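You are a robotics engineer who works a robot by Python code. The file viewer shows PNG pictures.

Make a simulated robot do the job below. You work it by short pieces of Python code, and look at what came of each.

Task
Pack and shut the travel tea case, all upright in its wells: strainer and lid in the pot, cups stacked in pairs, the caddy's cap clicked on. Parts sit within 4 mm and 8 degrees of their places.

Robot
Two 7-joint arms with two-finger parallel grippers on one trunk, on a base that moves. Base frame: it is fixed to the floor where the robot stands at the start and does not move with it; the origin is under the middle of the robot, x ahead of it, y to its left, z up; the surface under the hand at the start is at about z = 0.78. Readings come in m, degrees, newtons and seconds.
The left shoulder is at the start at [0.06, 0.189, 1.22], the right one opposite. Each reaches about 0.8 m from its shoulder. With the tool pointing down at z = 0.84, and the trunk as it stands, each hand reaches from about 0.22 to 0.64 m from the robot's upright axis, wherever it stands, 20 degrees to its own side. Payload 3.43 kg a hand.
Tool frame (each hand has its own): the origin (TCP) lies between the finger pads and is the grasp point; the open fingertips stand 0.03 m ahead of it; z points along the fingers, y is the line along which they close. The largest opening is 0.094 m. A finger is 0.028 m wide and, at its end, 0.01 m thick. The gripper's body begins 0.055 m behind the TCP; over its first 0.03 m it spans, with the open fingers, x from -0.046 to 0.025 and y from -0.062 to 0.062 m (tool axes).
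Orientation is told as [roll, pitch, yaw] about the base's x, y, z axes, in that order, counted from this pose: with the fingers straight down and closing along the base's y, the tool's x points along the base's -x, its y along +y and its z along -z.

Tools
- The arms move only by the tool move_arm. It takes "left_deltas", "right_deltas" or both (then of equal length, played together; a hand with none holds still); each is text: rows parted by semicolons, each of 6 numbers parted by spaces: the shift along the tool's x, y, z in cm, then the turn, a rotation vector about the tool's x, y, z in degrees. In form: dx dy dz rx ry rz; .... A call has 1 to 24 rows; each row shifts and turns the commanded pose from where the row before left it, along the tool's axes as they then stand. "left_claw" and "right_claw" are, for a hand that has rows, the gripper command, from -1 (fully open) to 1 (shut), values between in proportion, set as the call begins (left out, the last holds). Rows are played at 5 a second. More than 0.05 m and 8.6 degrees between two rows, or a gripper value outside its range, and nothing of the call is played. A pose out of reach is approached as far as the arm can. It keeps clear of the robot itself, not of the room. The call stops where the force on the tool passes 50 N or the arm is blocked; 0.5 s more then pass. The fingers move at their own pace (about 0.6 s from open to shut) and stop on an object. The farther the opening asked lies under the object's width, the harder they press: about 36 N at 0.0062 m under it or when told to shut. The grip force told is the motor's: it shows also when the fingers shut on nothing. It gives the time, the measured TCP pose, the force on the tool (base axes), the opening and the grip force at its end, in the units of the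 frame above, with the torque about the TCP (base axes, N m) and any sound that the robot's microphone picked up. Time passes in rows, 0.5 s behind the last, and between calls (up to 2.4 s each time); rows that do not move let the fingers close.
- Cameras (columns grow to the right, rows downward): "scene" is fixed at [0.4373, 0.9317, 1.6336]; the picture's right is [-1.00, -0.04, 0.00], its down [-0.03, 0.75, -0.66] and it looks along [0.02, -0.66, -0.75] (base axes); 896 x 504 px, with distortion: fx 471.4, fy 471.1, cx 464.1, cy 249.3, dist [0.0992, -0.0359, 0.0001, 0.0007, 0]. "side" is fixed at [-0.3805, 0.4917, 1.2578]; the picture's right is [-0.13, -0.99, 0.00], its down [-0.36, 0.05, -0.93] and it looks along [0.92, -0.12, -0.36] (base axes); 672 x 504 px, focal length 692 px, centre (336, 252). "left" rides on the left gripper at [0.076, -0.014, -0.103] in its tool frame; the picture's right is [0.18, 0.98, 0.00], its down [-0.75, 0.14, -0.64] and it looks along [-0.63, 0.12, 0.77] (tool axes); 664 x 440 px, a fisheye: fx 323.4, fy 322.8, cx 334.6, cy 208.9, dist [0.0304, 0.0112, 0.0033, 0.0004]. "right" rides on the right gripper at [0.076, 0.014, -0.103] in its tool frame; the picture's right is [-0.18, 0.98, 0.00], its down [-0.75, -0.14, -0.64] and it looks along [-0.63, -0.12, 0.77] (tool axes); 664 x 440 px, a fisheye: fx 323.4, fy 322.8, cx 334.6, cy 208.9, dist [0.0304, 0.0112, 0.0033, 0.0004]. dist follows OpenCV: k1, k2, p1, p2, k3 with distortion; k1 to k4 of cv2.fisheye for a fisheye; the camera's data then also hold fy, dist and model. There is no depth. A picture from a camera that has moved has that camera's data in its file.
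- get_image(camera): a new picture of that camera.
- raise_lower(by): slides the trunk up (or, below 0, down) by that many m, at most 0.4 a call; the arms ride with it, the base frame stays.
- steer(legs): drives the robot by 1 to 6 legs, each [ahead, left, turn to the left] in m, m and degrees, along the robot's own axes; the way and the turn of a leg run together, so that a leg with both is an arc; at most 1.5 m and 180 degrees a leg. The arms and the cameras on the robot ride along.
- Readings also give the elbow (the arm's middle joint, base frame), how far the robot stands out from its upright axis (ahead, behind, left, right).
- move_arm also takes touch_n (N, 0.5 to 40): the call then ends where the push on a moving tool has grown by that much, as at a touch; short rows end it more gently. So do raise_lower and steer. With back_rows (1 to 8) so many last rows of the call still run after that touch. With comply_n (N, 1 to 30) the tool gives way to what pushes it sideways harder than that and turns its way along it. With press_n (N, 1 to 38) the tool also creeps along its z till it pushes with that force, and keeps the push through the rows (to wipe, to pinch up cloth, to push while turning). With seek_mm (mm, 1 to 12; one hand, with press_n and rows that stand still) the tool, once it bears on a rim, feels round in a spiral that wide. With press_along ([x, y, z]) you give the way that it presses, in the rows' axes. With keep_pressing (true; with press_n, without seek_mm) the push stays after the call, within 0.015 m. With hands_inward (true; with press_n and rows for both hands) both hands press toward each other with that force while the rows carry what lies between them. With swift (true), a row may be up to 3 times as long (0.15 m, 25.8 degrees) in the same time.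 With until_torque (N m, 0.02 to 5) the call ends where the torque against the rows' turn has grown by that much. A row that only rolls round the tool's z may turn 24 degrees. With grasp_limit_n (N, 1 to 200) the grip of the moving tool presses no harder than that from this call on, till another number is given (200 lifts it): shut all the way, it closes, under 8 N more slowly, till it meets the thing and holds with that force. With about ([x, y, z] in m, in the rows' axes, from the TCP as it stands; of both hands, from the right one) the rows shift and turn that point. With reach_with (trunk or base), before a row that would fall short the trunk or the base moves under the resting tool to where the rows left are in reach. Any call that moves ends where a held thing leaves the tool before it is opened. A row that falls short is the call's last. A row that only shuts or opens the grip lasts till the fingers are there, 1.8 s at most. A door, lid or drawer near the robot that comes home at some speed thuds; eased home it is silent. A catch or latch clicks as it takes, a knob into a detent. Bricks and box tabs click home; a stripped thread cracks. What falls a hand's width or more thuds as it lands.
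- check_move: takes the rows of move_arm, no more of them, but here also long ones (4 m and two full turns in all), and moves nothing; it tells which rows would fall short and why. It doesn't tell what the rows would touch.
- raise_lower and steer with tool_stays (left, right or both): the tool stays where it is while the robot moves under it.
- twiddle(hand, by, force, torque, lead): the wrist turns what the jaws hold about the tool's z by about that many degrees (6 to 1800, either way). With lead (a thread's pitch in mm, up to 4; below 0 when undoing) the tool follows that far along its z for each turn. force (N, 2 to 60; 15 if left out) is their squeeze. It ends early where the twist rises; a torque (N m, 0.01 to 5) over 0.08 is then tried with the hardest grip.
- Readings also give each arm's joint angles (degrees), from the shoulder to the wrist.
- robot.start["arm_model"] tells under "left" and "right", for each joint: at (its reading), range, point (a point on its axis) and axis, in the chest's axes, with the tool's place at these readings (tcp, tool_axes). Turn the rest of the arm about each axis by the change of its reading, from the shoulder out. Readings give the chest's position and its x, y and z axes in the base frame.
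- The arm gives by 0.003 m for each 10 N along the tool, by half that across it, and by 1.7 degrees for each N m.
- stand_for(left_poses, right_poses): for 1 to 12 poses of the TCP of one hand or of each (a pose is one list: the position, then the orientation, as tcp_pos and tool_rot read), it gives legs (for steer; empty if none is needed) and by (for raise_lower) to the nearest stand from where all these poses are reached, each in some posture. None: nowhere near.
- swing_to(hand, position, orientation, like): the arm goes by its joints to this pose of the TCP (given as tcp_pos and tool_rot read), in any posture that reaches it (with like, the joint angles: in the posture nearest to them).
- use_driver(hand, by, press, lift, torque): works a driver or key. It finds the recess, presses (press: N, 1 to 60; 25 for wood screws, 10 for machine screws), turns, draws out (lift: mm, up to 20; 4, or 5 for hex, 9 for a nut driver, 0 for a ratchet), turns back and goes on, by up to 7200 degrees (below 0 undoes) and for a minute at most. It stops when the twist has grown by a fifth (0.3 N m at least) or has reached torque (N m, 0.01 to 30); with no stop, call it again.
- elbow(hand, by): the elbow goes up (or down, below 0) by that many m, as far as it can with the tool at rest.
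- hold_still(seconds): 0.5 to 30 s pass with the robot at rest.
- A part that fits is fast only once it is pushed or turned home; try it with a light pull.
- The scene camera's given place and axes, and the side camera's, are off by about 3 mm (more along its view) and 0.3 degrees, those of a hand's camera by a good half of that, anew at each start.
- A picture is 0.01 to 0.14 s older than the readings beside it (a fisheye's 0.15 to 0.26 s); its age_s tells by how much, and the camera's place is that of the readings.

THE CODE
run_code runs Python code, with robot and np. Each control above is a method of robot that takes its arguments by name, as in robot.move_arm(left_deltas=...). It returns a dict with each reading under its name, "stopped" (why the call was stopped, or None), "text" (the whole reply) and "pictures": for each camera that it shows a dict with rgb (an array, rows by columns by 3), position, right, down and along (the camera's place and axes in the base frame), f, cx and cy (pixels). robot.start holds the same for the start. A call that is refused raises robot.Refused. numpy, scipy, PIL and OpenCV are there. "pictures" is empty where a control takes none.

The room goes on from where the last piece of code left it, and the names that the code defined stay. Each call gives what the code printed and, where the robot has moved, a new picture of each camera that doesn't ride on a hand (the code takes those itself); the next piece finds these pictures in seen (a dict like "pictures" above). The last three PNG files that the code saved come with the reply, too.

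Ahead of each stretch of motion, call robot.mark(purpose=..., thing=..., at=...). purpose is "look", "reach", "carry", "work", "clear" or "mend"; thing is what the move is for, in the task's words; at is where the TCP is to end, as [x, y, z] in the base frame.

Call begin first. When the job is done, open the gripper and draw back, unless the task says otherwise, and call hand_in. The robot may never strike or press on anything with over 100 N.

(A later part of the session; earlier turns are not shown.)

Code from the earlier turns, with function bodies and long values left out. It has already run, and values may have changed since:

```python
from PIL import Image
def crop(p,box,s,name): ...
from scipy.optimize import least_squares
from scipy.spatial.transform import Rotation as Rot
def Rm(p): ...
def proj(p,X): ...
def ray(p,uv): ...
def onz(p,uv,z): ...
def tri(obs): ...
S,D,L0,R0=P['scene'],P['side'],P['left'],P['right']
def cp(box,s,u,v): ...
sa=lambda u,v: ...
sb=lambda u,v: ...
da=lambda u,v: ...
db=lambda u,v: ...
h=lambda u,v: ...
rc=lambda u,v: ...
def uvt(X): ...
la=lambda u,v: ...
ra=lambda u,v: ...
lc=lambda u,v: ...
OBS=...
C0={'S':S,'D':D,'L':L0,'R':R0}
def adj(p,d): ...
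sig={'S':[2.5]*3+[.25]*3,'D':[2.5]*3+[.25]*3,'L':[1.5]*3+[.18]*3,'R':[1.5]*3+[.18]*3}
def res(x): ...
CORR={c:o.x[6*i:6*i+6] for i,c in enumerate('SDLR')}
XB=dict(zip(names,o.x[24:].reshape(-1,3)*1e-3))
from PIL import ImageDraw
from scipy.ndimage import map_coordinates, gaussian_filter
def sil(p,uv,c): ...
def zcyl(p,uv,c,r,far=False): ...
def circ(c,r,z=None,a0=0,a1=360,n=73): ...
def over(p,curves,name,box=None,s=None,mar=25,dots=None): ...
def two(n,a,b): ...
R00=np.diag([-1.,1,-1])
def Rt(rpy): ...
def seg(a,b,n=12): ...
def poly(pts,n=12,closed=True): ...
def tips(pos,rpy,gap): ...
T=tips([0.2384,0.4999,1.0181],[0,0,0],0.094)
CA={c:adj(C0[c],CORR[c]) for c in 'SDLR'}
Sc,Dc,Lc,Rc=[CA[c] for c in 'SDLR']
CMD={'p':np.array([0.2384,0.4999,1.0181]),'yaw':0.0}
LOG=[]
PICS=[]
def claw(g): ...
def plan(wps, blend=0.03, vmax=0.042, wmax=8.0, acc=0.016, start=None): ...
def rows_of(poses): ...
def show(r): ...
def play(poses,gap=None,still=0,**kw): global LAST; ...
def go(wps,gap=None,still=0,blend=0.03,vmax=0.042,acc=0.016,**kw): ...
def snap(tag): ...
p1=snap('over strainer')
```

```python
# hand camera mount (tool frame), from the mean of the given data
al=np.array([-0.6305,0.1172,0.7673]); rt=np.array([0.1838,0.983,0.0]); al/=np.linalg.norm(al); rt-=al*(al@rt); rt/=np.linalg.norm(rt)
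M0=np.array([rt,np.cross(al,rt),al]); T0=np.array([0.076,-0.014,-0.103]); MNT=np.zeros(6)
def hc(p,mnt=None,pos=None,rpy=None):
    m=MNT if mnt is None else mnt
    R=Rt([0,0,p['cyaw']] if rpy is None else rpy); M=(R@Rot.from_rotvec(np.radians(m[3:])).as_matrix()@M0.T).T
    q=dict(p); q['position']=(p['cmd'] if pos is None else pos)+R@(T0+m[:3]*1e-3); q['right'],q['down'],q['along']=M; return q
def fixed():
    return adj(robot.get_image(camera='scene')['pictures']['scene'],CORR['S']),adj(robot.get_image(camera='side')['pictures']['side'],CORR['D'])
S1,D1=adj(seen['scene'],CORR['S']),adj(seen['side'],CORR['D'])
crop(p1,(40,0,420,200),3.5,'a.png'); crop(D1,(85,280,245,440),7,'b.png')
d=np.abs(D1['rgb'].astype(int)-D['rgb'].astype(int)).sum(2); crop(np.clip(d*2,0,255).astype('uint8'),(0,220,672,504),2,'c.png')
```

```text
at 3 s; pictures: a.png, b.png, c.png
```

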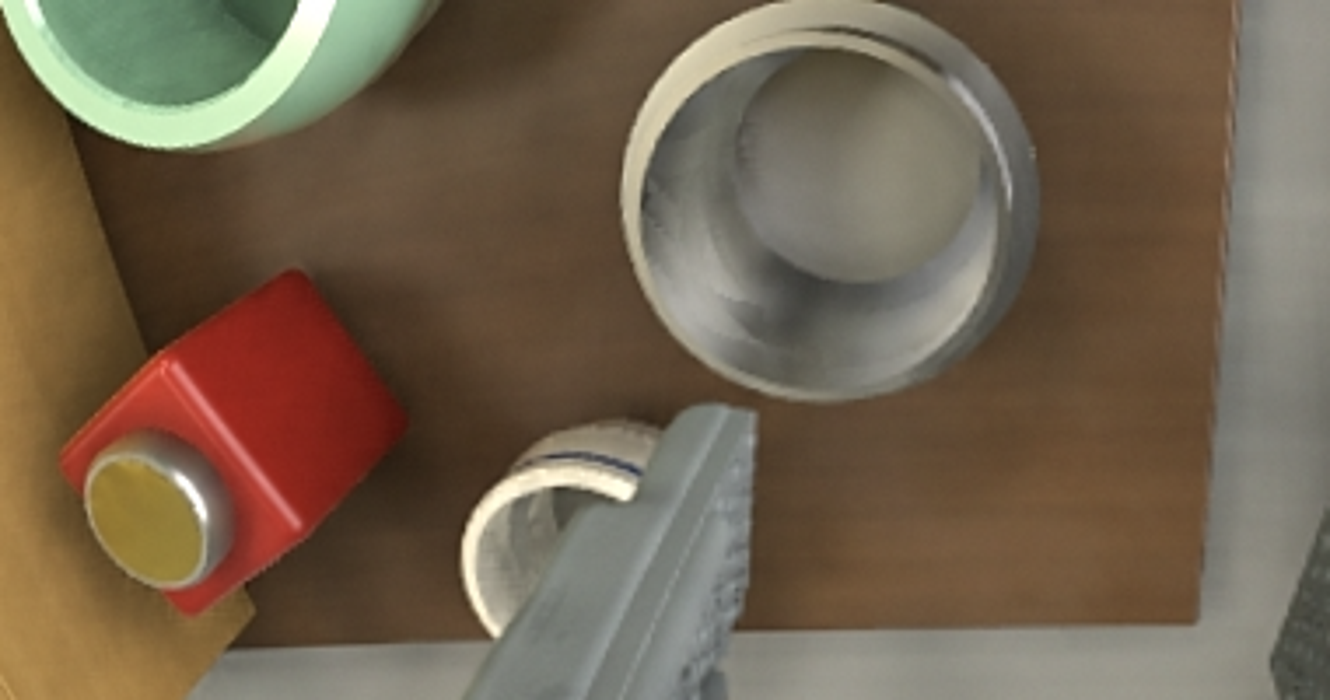

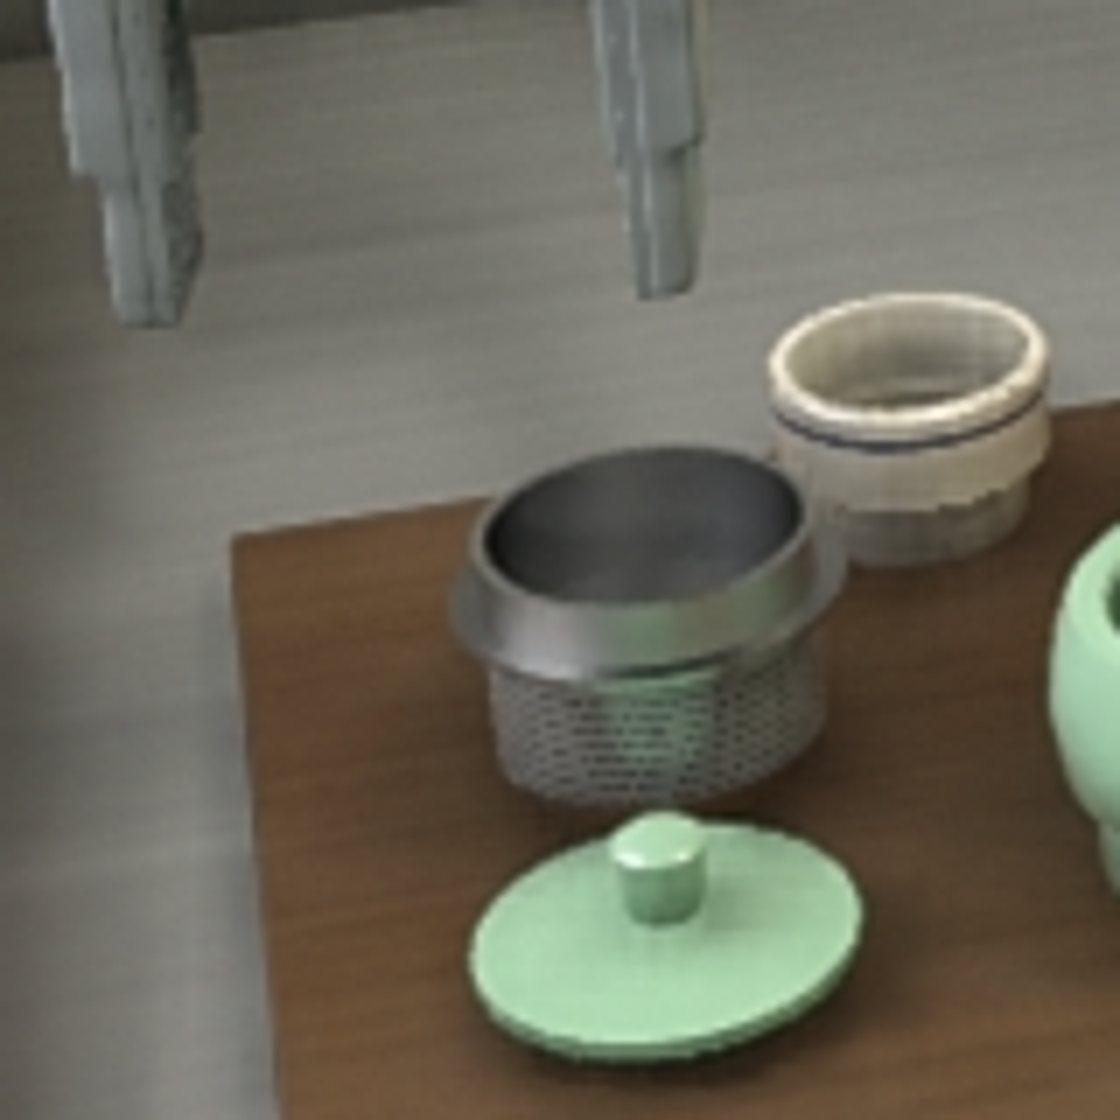

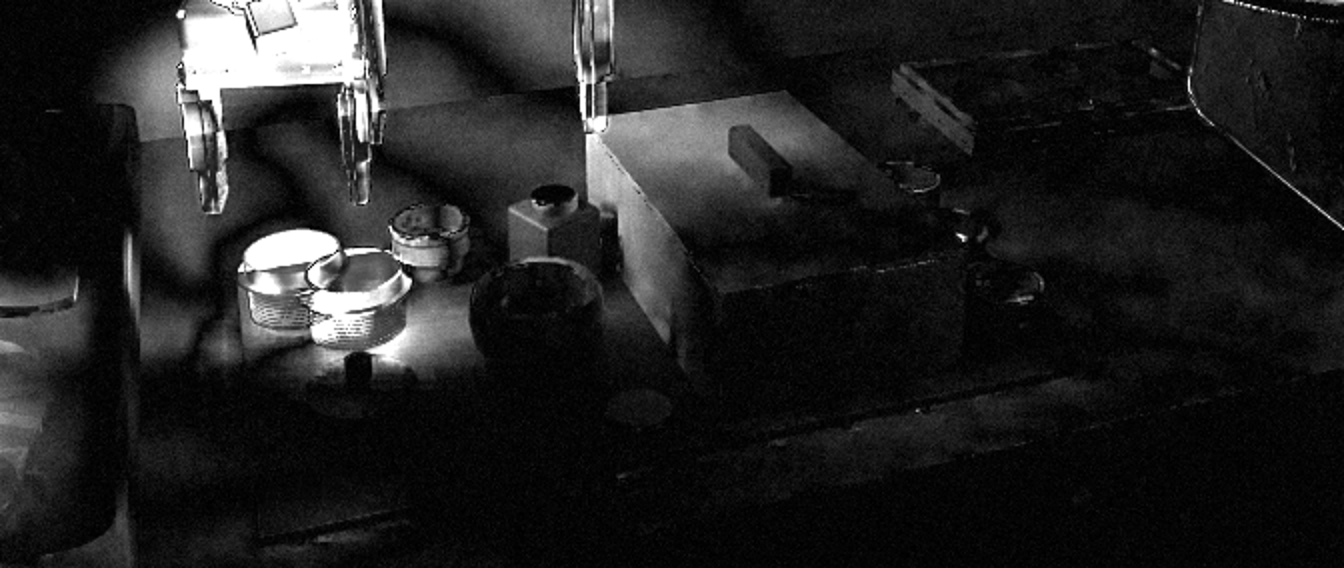

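```python
pa=lambda u,v:cp((40,0),3.5,u,v); dc=lambda u,v:cp((85,280),7,u,v); p2=lambda u,v:cp((0,0),2,u,v)
L0=dict(L0); L0.update(cmd=np.array([0.2384,0.4999,1.0181]),cyaw=0.0)
HP={'L':L0,'L1':p1}
OBS['cvFL']={'S':sa(144,388),'L1':p2(126,478),'D':cp((0,220),2,586,117)}
OBS['cvbFL']={'S':sa(155,478),'L1':pa(256,608)}
OBS['matFL']={'S':sa(191,994),'L1':pa(1198,624),'D':dc(231,540)}
OBS['cad']['L1']=pa(147,519); OBS['cadN']['L1']=pa(168,360)
OBS['cadL']={'L1':pa(303,535),'L':la(382,988),'D':da(770,168)}
OBS['cadbN']={'L1':pa(296,266),'L':la(320,748)}
OBS['cadbL']={'L1':pa(411,418),'S':sa(273,585),'L':la(398,868)}
OBS['str2']={'L1':pa(821,215),'D':dc(645,526)}
GR=[['matNL','matNR','matFR','matFL','cvbNL','cvbNR','cvbFL'],['cvNL','cvNR','cvFL','cvFR'],['cup1','cup2','cup3','cup4'],['lipNL','lipFL','lipFR','lipNR'],['wPot','wFar','wNear','wCad']]
# fingertip inner corners: (camera, hand picture giving the pose, side, x sign, gap, pixel)
ca=lambda u,v:cp((155,218),6,u,v); cb=lambda u,v:cp((561,256),9,u,v)
FT=[('D','L',1,1,.094,ca(216,441)),('D','L',-1,1,.094,ca(822,407)),('D','L1',1,1,.076,dc(182,325)),('D','L1',-1,1,.076,dc(639,298)),
    ('L','L',-1,1,.094,la(86,374)),('L','L',1,1,.094,la(1088,538)),('L','L',1,-1,.094,la(993,760)),('L','L',-1,-1,.094,la(88,620)),
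    ('L1','L1',-1,1,.076,pa(757,410)),('L1','L1',1,1,.076,p2(840,288)),('L1','L1',1,-1,.076,pa(1270,660)),
    ('S','L',1,-1,.114,cb(326,843)),('S','L',1,1,.114,cb(490,851)),('S','L',-1,-1,.094,cb(232,335))]
def runBA():
    global CORR,MNT,XB,CA,Sc,Dc,Rc
    names=list(OBS); hk=list(HP); nb=24+3*len(hk)+2
    def cams(x):
        c={k:adj(C0[k],x[6*i:6*i+6]) for i,k in enumerate('SDR')}
        for i,k in enumerate(hk): c[k]=hc(HP[k],x[18:24],HP[k]['cmd']+x[24+3*i:27+3*i]*1e-3)
        return c
    c0=cams(np.r_[CORR['S'],CORR['D'],CORR['R'],MNT,np.zeros(nb-24)])
    X0=np.array([tri([(c0[c],np.array(uv)) for c,uv in OBS[n].items()])[0] for n in names])
    def res(x):
        c=cams(x); X=dict(zip(names,x[nb:].reshape(-1,3)*1e-3)); r=[]
        for k in c:
            ns=[n for n in names if k in OBS[n]]
            if ns: r+=list(((proj(c[k],[X[n] for n in ns])-np.array([OBS[n][k] for n in ns]))/0.5).ravel())
        for k,hp,s,sx,g,uv in FT:
            i=hk.index(hp); q=HP[hp]['cmd']+x[24+3*i:27+3*i]*1e-3+Rt([0,0,HP[hp]['cyaw']])@np.array([sx*(.014+x[nb-2]*1e-3),s*(g/2+x[nb-1]*1e-3),.03])
            r+=list((proj(c[k],q)[0]-uv)/0.7)
        r+=list(x[:6]/sig['S'])+list(x[6:12]/sig['D'])+list(x[12:18]/sig['R'])+list(x[18:24]/sig['L'])+list(x[24:nb]/0.7)
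        for g in GR:
            z=np.array([X[n][2] for n in g]); r+=list((z-z.mean())/0.0003)
        return np.array(r)
    o=least_squares(res,np.r_[CORR['S'],CORR['D'],CORR['R'],MNT,np.zeros(nb-24),X0.ravel()*1e3],loss='soft_l1',f_scale=1.5); x=o.x
    print(x[:24].reshape(4,6).round(2),x[24:nb].round(2)); CORR.update(S=x[:6],D=x[6:12],R=x[12:18]); MNT=x[18:24]; CA=cams(x); Sc,Dc,Rc=CA['S'],CA['D'],CA['R']
    XB=dict(zip(names,x[nb:].reshape(-1,3)*1e-3))
    for n in names: print(n,XB[n],{c:(proj(CA[c],XB[n])[0]-uv).round(1).tolist() for c,uv in OBS[n].items()})
    for k,hp,s,sx,g,uv in FT:
        i=hk.index(hp); q=HP[hp]['cmd']+x[24+3*i:27+3*i]*1e-3+Rt([0,0,HP[hp]['cyaw']])@np.array([sx*(.014+x[nb-2]*1e-3),s*(g/2+x[nb-1]*1e-3),.03]); print(k,hp,(proj(CA[k],q)[0]-uv).round(1),end='; ')
runBA()
```

```text
[[ 0.39  0.19 -0.59 -0.14 -0.08  0.1 ]
 [-0.97  0.15 -1.54 -0.09 -0.01 -0.02]
 [-0.52  0.53  1.56  0.1  -0.12  0.06]
 [ 1.03 -0.56 -1.75 -0.12 -0.04  0.04]] [ 0.43  0.74  0.59 -0.25 -1.05 -0.8  -0.34  0.71]
matNL [0.2038 0.6213 0.7855] {'S': [0.2, -0.7], 'D': [0.0, 1.1], 'L': [0.1, 1.0]}
matNR [0.2996 0.1316 0.7853] {'S': [-0.4, -0.4], 'D': [0.1, 0.3], 'L': [-0.3, 0.3], 'R': [0.8, -0.2]}
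matFR [0.5733 0.1845 0.7853] {'S': [0.4, -0.5], 'R': [0.4, 0.4]}
cvNL [0.2643 0.3777 0.8706] {'S': [0.2, 0.8], 'D': [-0.5, 0.5], 'L': [-1.2, 0.3]}
cvNR [0.298  0.2283 0.8704] {'S': [-0.4, -0.3], 'D': [0.0, -0.5], 'L': [0.0, -0.0], 'R': [0.2, -0.4]}
cvFL [0.5135 0.4331 0.8708] {'S': [-0.2, -0.1], 'L1': [0.2, -0.1], 'D': [0.2, 0.7]}
cvFR [0.5459 0.2828 0.8705] {'S': [0.3, -0.2], 'D': [-0.3, -0.5], 'R': [-0.2, -0.1]}
cvbNL [0.2648 0.3768 0.7855] {'S': [-1.1, 0.4], 'D': [-0.5, 0.2], 'L': [-0.8, -0.4]}
cvbNR [0.2987 0.2274 0.7856] {'D': [-0.3, 0.1], 'R': [-0.6, -0.1]}
lipNL [0.6146 0.1064 0.8062] {'S': [0.3, 0.1], 'D': [-0.0, -0.3], 'L': [-0.1, 0.2]}
lipFL [0.7505 0.1295 0.8064] {'S': [-0.2, 0.6], 'D': [0.3, 0.1]}
lipFR [ 0.7902 -0.1067  0.8063] {'S': [-0.1, -0.3], 'D': [-0.4, 0.0], 'L': [-0.3, -0.3]}
lipNR [ 0.6526 -0.1286  0.8063] {'S': [-0.1, -0.1], 'L': [0.1, -0.2]}
botNL [0.6074 0.1108 0.778 ] {'S': [-0.1, -0.3], 'D': [-0.3, 0.1], 'L': [-0.2, -0.2]}
wPot [0.6908 0.0667 0.8008] {'S': [0.3, -0.1], 'D': [0.0, -0.0], 'L': [0.1, 0.3]}
wFar [ 0.7383 -0.0097  0.8009] {'S': [0.0, -0.1], 'D': [0.0, -0.0], 'L': [0.1, -0.0]}
wNear [ 0.6706 -0.0201  0.8009] {'S': [-0.0, -0.1], 'D': [-0.1, 0.0], 'L': [-0.0, -0.0]}
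wCad [ 0.7155 -0.0848  0.8009] {'S': [-0.1, 0.1], 'D': [0.2, 0.1], 'L': [0.3, -0.1]}
pot [0.34   0.4759 0.8375] {'S': [0.6, 0.0], 'D': [0.1, 0.4], 'L': [-0.0, 0.7]}
str [0.4145 0.6259 0.8325] {'S': [0.0, -0.0], 'D': [0.7, 0.4], 'L': [0.7, 0.4]}
cup4 [0.4654 0.5434 0.8207] {'S': [0.2, 0.0], 'D': [0.1, -0.1], 'L': [0.0, 0.2]}
cad [0.4459 0.4605 0.8466] {'S': [-0.1, 0.3], 'D': [0.1, -0.1], 'L': [0.1, -0.1], 'L1': [-0.1, 0.0]}
cadN [0.4175 0.4659 0.8362] {'D': [0.3, -0.8], 'L': [0.1, -0.5], 'L1': [0.2, 0.0]}
cap [0.2665 0.4232 0.8   ] {'S': [0.1, -0.4], 'D': [0.1, 0.1], 'L': [0.2, 0.1]}
knob [0.315  0.5796 0.8132] {'S': [0.2, -0.1], 'D': [0.1, 0.2], 'L': [0.1, 0.3]}
lid [0.315  0.5796 0.7944] {'S': [-0.0, 0.1], 'D': [0.2, -0.0], 'L': [0.2, 0.0]}
cup1 [0.339  0.1872 0.8208] {'S': [0.3, 0.6], 'D': [0.0, -0.2], 'R': [-0.2, 0.1]}
cup2 [0.4144 0.1968 0.8208] {'S': [0.3, 0.3], 'R': [-0.1, 0.2]}
cup3 [0.4899 0.2043 0.8207] {'S': [0.4, 0.0], 'R': [0.0, 0.3]}
cvbFL [0.5122 0.4325 0.7855] {'S': [-0.4, 0.4], 'L1': [-0.2, -0.2]}
matFL [0.4774 0.6756 0.7854] {'S': [-0.1, 0.3], 'L1': [0.0, -0.3], 'D': [0.1, -0.7]}
cadL [0.4519 0.4905 0.837 ] {'L1': [0.3, -0.2], 'L': [-0.3, -0.1], 'D': [0.0, -0.7]}
cadbN [0.4152 0.4666 0.7905] {'L1': [0.0, -0.0], 'L': [-0.0, 0.1]}
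cadbL [0.4493 0.4919 0.7911] {'L1': [-0.4, 0.3], 'S': [-0.1, 0.1], 'L': [0.6, -1.1]}
str2 [0.3841 0.5863 0.8331] {'L1': [-0.1, 0.0], 'D': [-0.3, 0.1]}
D L [-0.2 -0.9]; D L [ 0.4 -0.5]; D L1 [ 0.  -0.1]; D L1 [-0.3  0. ]; L L [ 0.5 -0.4]; L L [-0.7  0. ]; L L [ 0.3 -0.4]; L L [-0.9  0.1]; L1 L1 [ 0.5 -0.4]; L1 L1 [-0.   0.1]; L1 L1 [0.3 0.4]; S L [-0.6 -0.2]; S L [-0.4 -0.2]; S L [ 0.2 -0. ];
at 3 s; pictures: none, as the robot has not moved
```

```python
def edges(p,Xs,w=3.0,sign=0,chan=None,sg=0.6):
    # Xs: an open or closed polyline; returns edge pixel, normal, strength
    q=proj(p,Xs); t=np.gradient(q,axis=0); t/=np.linalg.norm(t,axis=1,keepdims=True)+1e-12; n=np.stack([-t[:,1],t[:,0]],1)
    im=p['rgb'].astype(float); im=im.mean(2) if chan is None else im@np.array(chan,float); im=gaussian_filter(im,sg)
    ds=np.arange(-w-.5,w+.51,0.1); Q=q[:,None]+ds[None,:,None]*n[:,None]
    v=map_coordinates(im,[Q[...,1],Q[...,0]],order=3,mode='nearest'); g=(v[:,10:]-v[:,:-10]); dd=ds[5:-5]
    g=np.abs(g) if sign==0 else g*sign; k=g.argmax(1); st=g.max(1); H,W=im.shape
    ok=(k>0)&(k<len(dd)-1)&(q[:,0]>2)&(q[:,0]<W-3)&(q[:,1]>2)&(q[:,1]<H-3)
    return q+dd[k][:,None]*n,n,st*ok
def fit(model,x0,prior=None,ws=(4,2.5,1.5),minst=4,verb=True):
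    # model(x) -> list of (cam, points, sign[, chan]); sign +1: brighter to the outside of a CCW curve seen from above
    x=np.array(x0,float); x0=x.copy()
    for w in ws:
        E=[edges(m[0],m[1],w,m[2],m[3] if len(m)>3 else None) for m in model(x)]
        def rr(x): return [((proj(m[0],m[1])-e)*n).sum(1)[s>minst] for m,(e,n,s) in zip(model(x),E)]
        def res(x):
            r=np.concatenate(rr(x))/0.4
            return r if prior is None else np.r_[r,(x-x0)/np.array(prior)]
        x=least_squares(res,x,loss='cauchy',x_scale=1e-3,diff_step=None).x
    if verb: print('  fit',x.round(4),[(len(r),round(float(np.median(np.abs(r))),2) if len(r) else None) for r in rr(x)])
    return x
H1=CA['L1']; D1=adj(seen['side'],CORR['D'])
x=fit(lambda x:[(H1,circ(x,x[3]),0),(D1,circ(x,x[3]),0)],[0.3841,0.5863,0.833,0.027],ws=(2,1.5))
cs=x[:3]
xf=fit(lambda x:[(H1,circ(cs,x[1],x[0],40,250),0),(D1,circ(cs,x[1],x[0],100,260),0)],[0.821,0.034],ws=(3,2,1.5))
cv=[circ(cs,x[3]),circ(cs,0.029),circ(cs,xf[1],xf[0]),circ(cs,0.028,0.7855)]
over(H1,cv,'a.png'); over(D1,cv,'b.png',mar=10)
```

```text
fit [0.384  0.5863 0.8338 0.0276] [(40, 0.42), (73, 0.13)]
  fit [0.8222 0.0335] [(35, 0.75), (64, 0.23)]
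a.png box (194, 0, 362, 135) s 6
b.png box (138, 332, 214, 410) s 14
at 3 s; pictures: a.png, b.png
```

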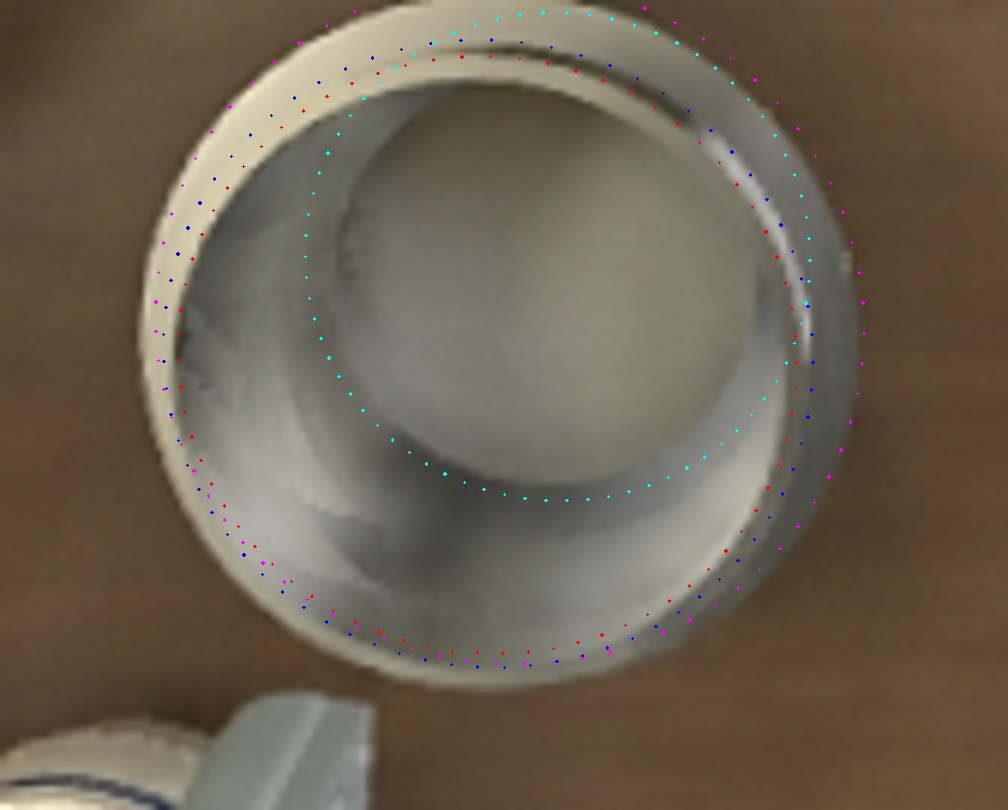

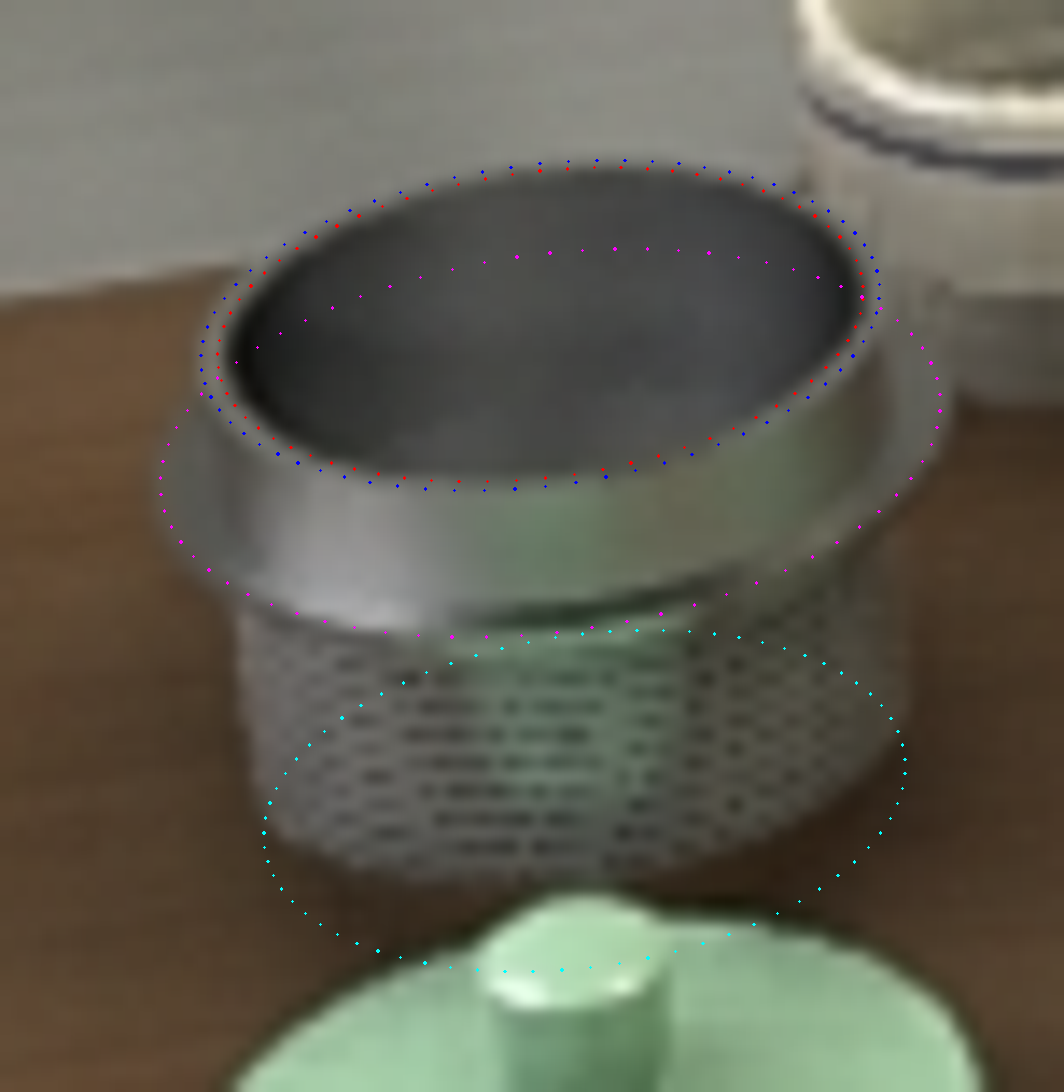

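```python
x=fit(lambda x:[(H1,circ(x,x[2],0.8343),0)],[0.385,0.586,0.027],ws=(2,1.5))
robot.mark(purpose='reach',thing='strainer',at=[0.385,0.586,0.8555])
go([[0.385,0.586,0.885,0],[0.385,0.586,0.8555,0]],blend=0.015)
p=snap('at strainer'); H=hc(p); S2,D2=fixed()
c=np.array([0.385,0.586,0.8343]); T=tips(CMD['p'],[0,0,0],0.0774)
over(H,[circ(c,0.027),circ(c,0.0298)]+T,'a.png'); over(D2,[circ(c,0.027),circ(c,0.034,0.8225)]+T,'b.png',mar=12)
```

```text
fit [0.3857 0.5858 0.0274] [(62, 0.09)]
t 4.2 stop None | cmd [0.385  0.586  0.8555] 0.0 | tcp [0.3855, 0.5846, 0.8569] [-0.1, 0.1, 0.0] F [-0.2, -0.5, 0.2] T [-0.01, 0.02, 0.02] gap 0.0761 gf 0.1 J [50.7, 70.8, 15.3, 53.8, 0.0, 40.2, -50.7]
   > left joints allow a turn about the tool's z of: [120.0, -220.0]
at strainer cam in tool [ 0.0768 -0.0134 -0.1035] along [-0.6301  0.1171  0.7675] right [0.1847 0.9828 0.0016]
a.png box (209, 77, 463, 253) s 4
b.png box (122, 318, 229, 388) s 10
at 4 s; pictures: scene, side, a.png, b.png
```

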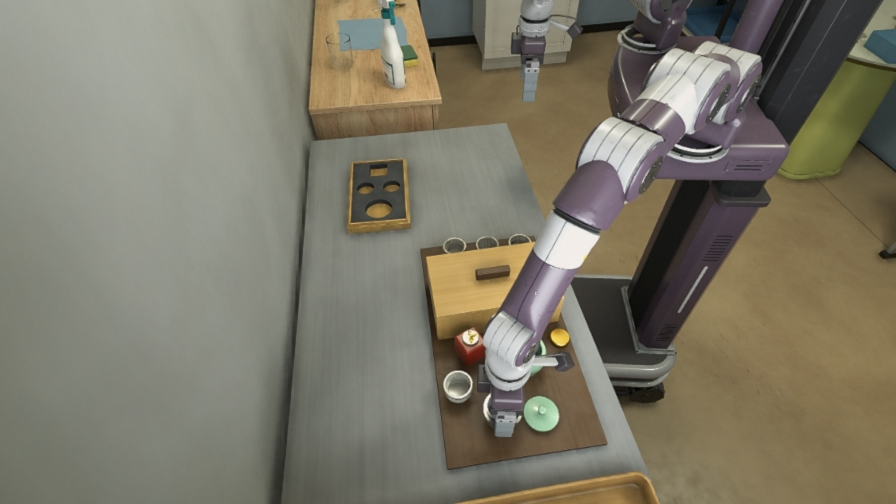

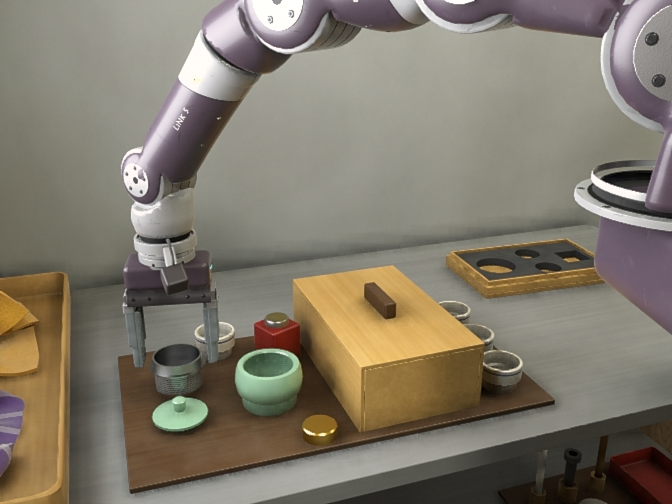

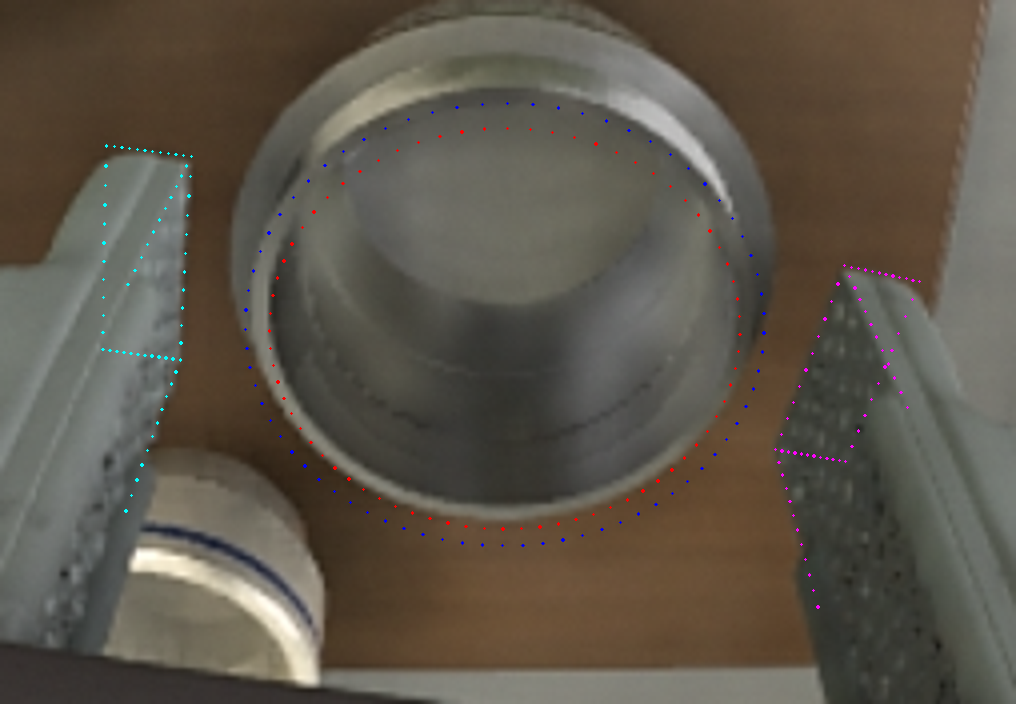

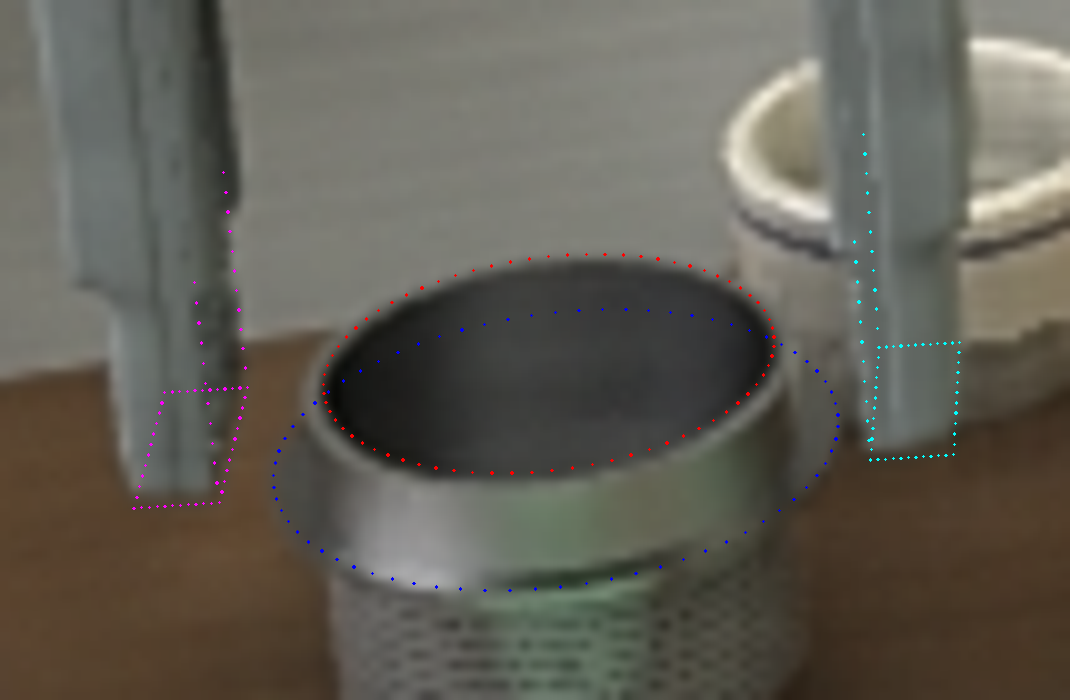

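```python
p=snap('at strainer'); print(p['age_s'],p['position']); H=hc(p); S2,D2=fixed()
x=fit(lambda x:[(H,circ(x,0.0273),0)],[0.383,0.586,0.8343],ws=(5,3,1.5))
over(H,[circ(c,0.0273),circ(x,0.0273)]+T,'a.png'); over(D2,[circ(c,0.027),circ(c,0.034,0.8225)]+T,'b.png',mar=12)
```

```text
at strainer cam in tool [ 0.0768 -0.0134 -0.1035] along [-0.6301  0.1171  0.7675] right [0.1847 0.9828 0.0016]
0.243 [0.3089 0.5714 0.9606]
  fit [0.3804 0.5857 0.8353] [(62, 0.39)]
a.png box (209, 73, 463, 253) s 4
b.png box (122, 318, 229, 388) s 10
at 4 s; pictures: a.png, b.png
```

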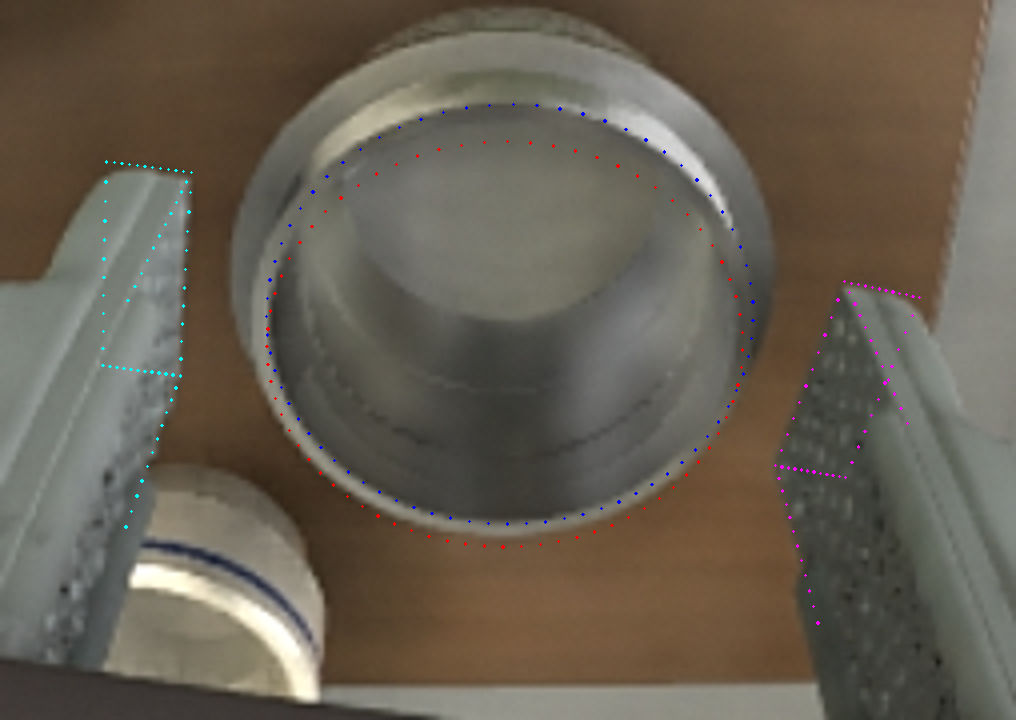

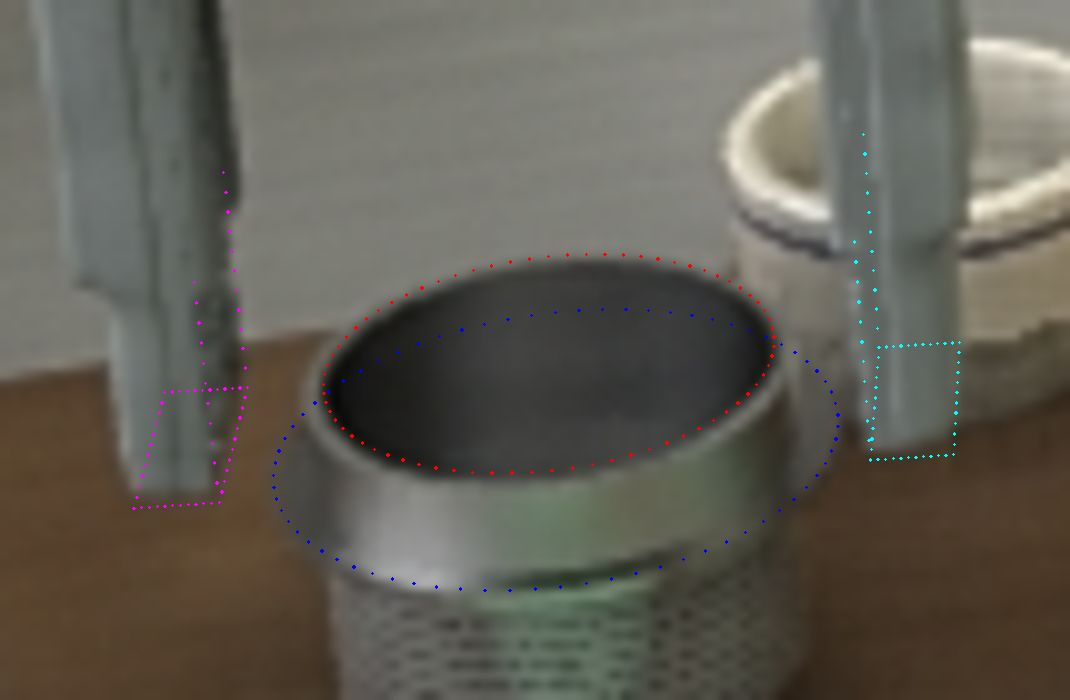

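```python
LAST=robot.hold_still(seconds=0.5); show(LAST)
pprev=p; p=snap('at strainer rest'); print(p['age_s'],p['position']); H=hc(p); S2,D2=fixed()
for q in (pprev,p):
    Hq=hc(q); x=fit(lambda x:[(Hq,circ(x,x[2],0.833,130,400),0)],[0.382,0.586,0.0273],ws=(5,3,1.5))
over(H,[circ(c,0.0273),circ(x,x[2],0.833)]+T,'a.png'); over(D2,[circ(c,0.027),circ(c,0.034,0.8225)]+T,'b.png',mar=12)
```

```text
t 4.7 stop None | cmd [0.385  0.586  0.8555] 0.0 | tcp [0.3855, 0.5847, 0.857] [-0.1, 0.1, 0.0] F [0.2, 0.0, 0.4] T [0.04, 0.01, 0.0] gap 0.0761 gf 0.1 J [50.7, 70.8, 15.3, 53.8, 0.0, 40.2, -50.7]
at strainer rest cam in tool [ 0.0767 -0.0135 -0.1034] along [-0.6303  0.1173  0.7674] right [0.1847 0.9828 0.0014]
0.222 [0.309  0.5714 0.9606]
  fit [0.3816 0.5854 0.0277] [(62, 0.24)]
  fit [0.3829 0.5857 0.0283] [(61, 0.21)]
a.png box (209, 74, 463, 253) s 4
b.png box (122, 318, 229, 388) s 10
at 5 s; pictures: scene, side, a.png, b.png
```

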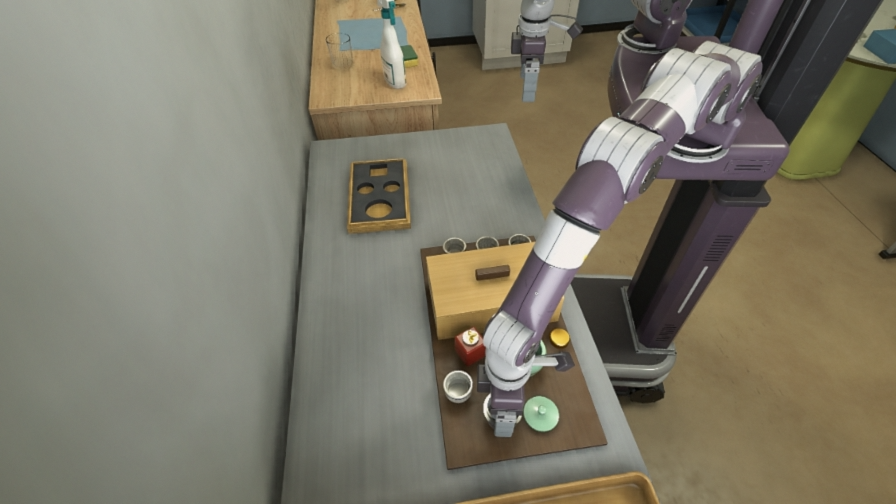

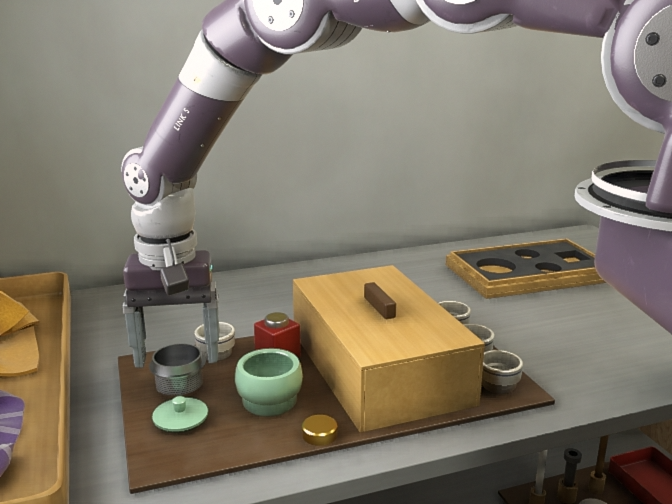

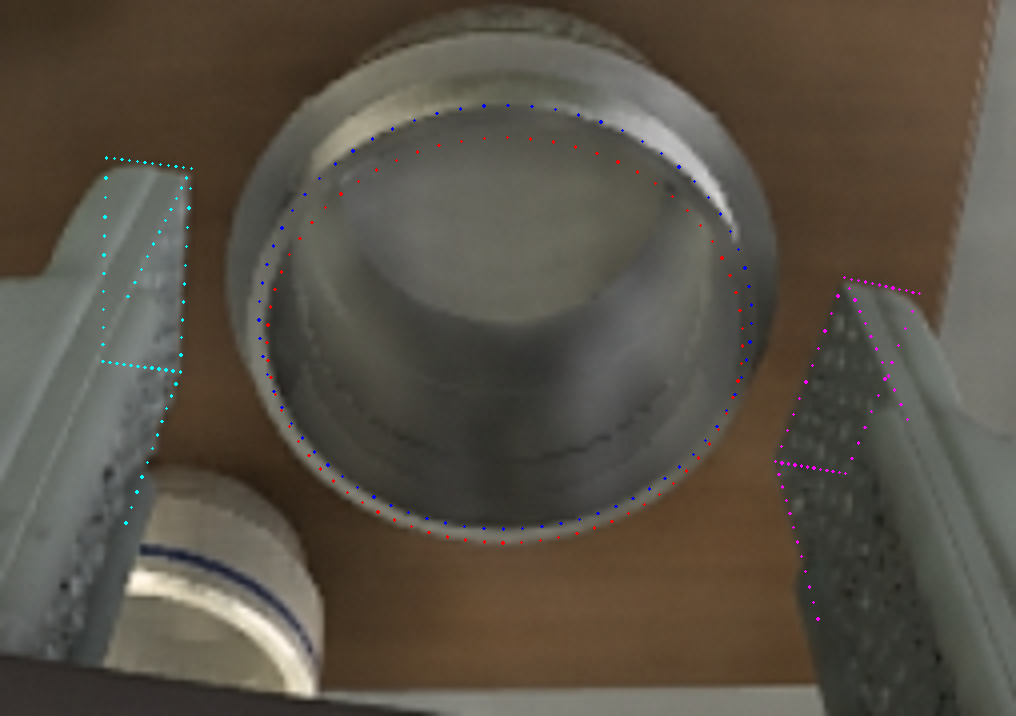

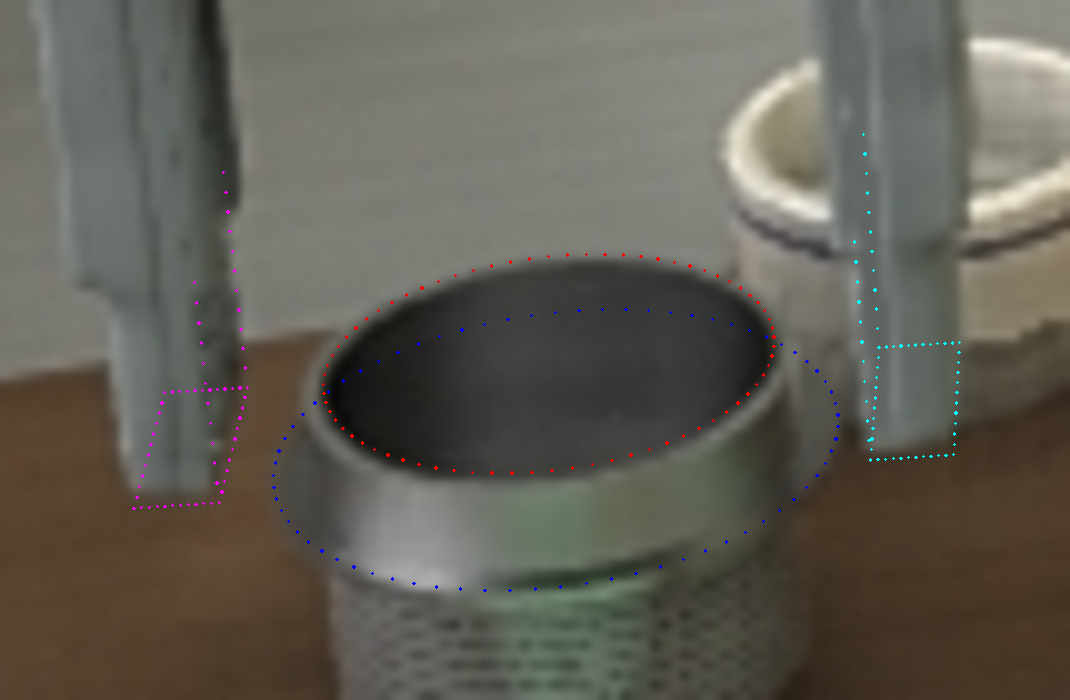

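```python
pS=p
robot.mark(purpose='carry',thing='strainer',at=[0.340,0.476,0.870])
play(np.array([[0.3835,0.5858,0.854,0]]),gap=0,still=5,grasp_limit_n=15)
pG=snap('strainer gripped')
go([[0.3835,0.5858,0.93,0],[0.340,0.476,0.93,0],[0.340,0.476,0.92,0]],blend=[0.025,0.015],still=2)
p=snap('strainer over pot'); H=hc(p); S2,D2=fixed()
cpot=XB['pot']; cst=CMD['p']+np.array([0,0,-0.021])
over(H,[circ(cpot,0.030),circ(cpot,0.036),circ(cst,0.028)],'a.png',box=(150,0,520,260)); over(D2,[circ(cpot,0.030),circ(cst,0.028),circ(cst,0.034,cst[2]-0.0115)],'b.png',mar=25)
```

```text
t 6.1 stop None | cmd [0.3835 0.5858 0.854 ] 0.0 | tcp [0.3831, 0.5846, 0.8566] [0.0, 0.0, 0.0] F [0.0, 0.4, 0.1] T [-0.03, 0.01, 0.01] gap 0.0568 gf 13.3 J [50.9, 70.4, 15.8, 54.4, 0.0, 39.3, -50.9]
   > left joints allow a turn about the tool's z of: [120.0, -220.0]
strainer gripped cam in tool [ 0.0775 -0.0143 -0.1009] along [-0.6304  0.1183  0.7671] right [0.1845 0.9828 0.0001]
t 7.9 stop None | cmd [0.34  0.476 0.92 ] 0.0 | tcp [0.3422, 0.4768, 0.921] [-0.1, 0.1, 0.0] F [-0.1, 0.7, -0.3] T [0.0, -0.03, 0.01] gap 0.0566 gf 12.1 J [45.6, 41.6, 27.1, 89.0, 0.0, 22.2, -45.6]
   > left joints allow a turn about the tool's z of: [120.0, -210.0]
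strainer over pot cam in tool [ 0.077  -0.0156 -0.1026] along [-0.6308  0.118   0.7669] right [ 0.184   0.9829 -0.0001]
a.png box (150, 0, 520, 260) s 2
b.png box (211, 281, 320, 402) s 9
at 8 s; pictures: scene, side, a.png, b.png
```

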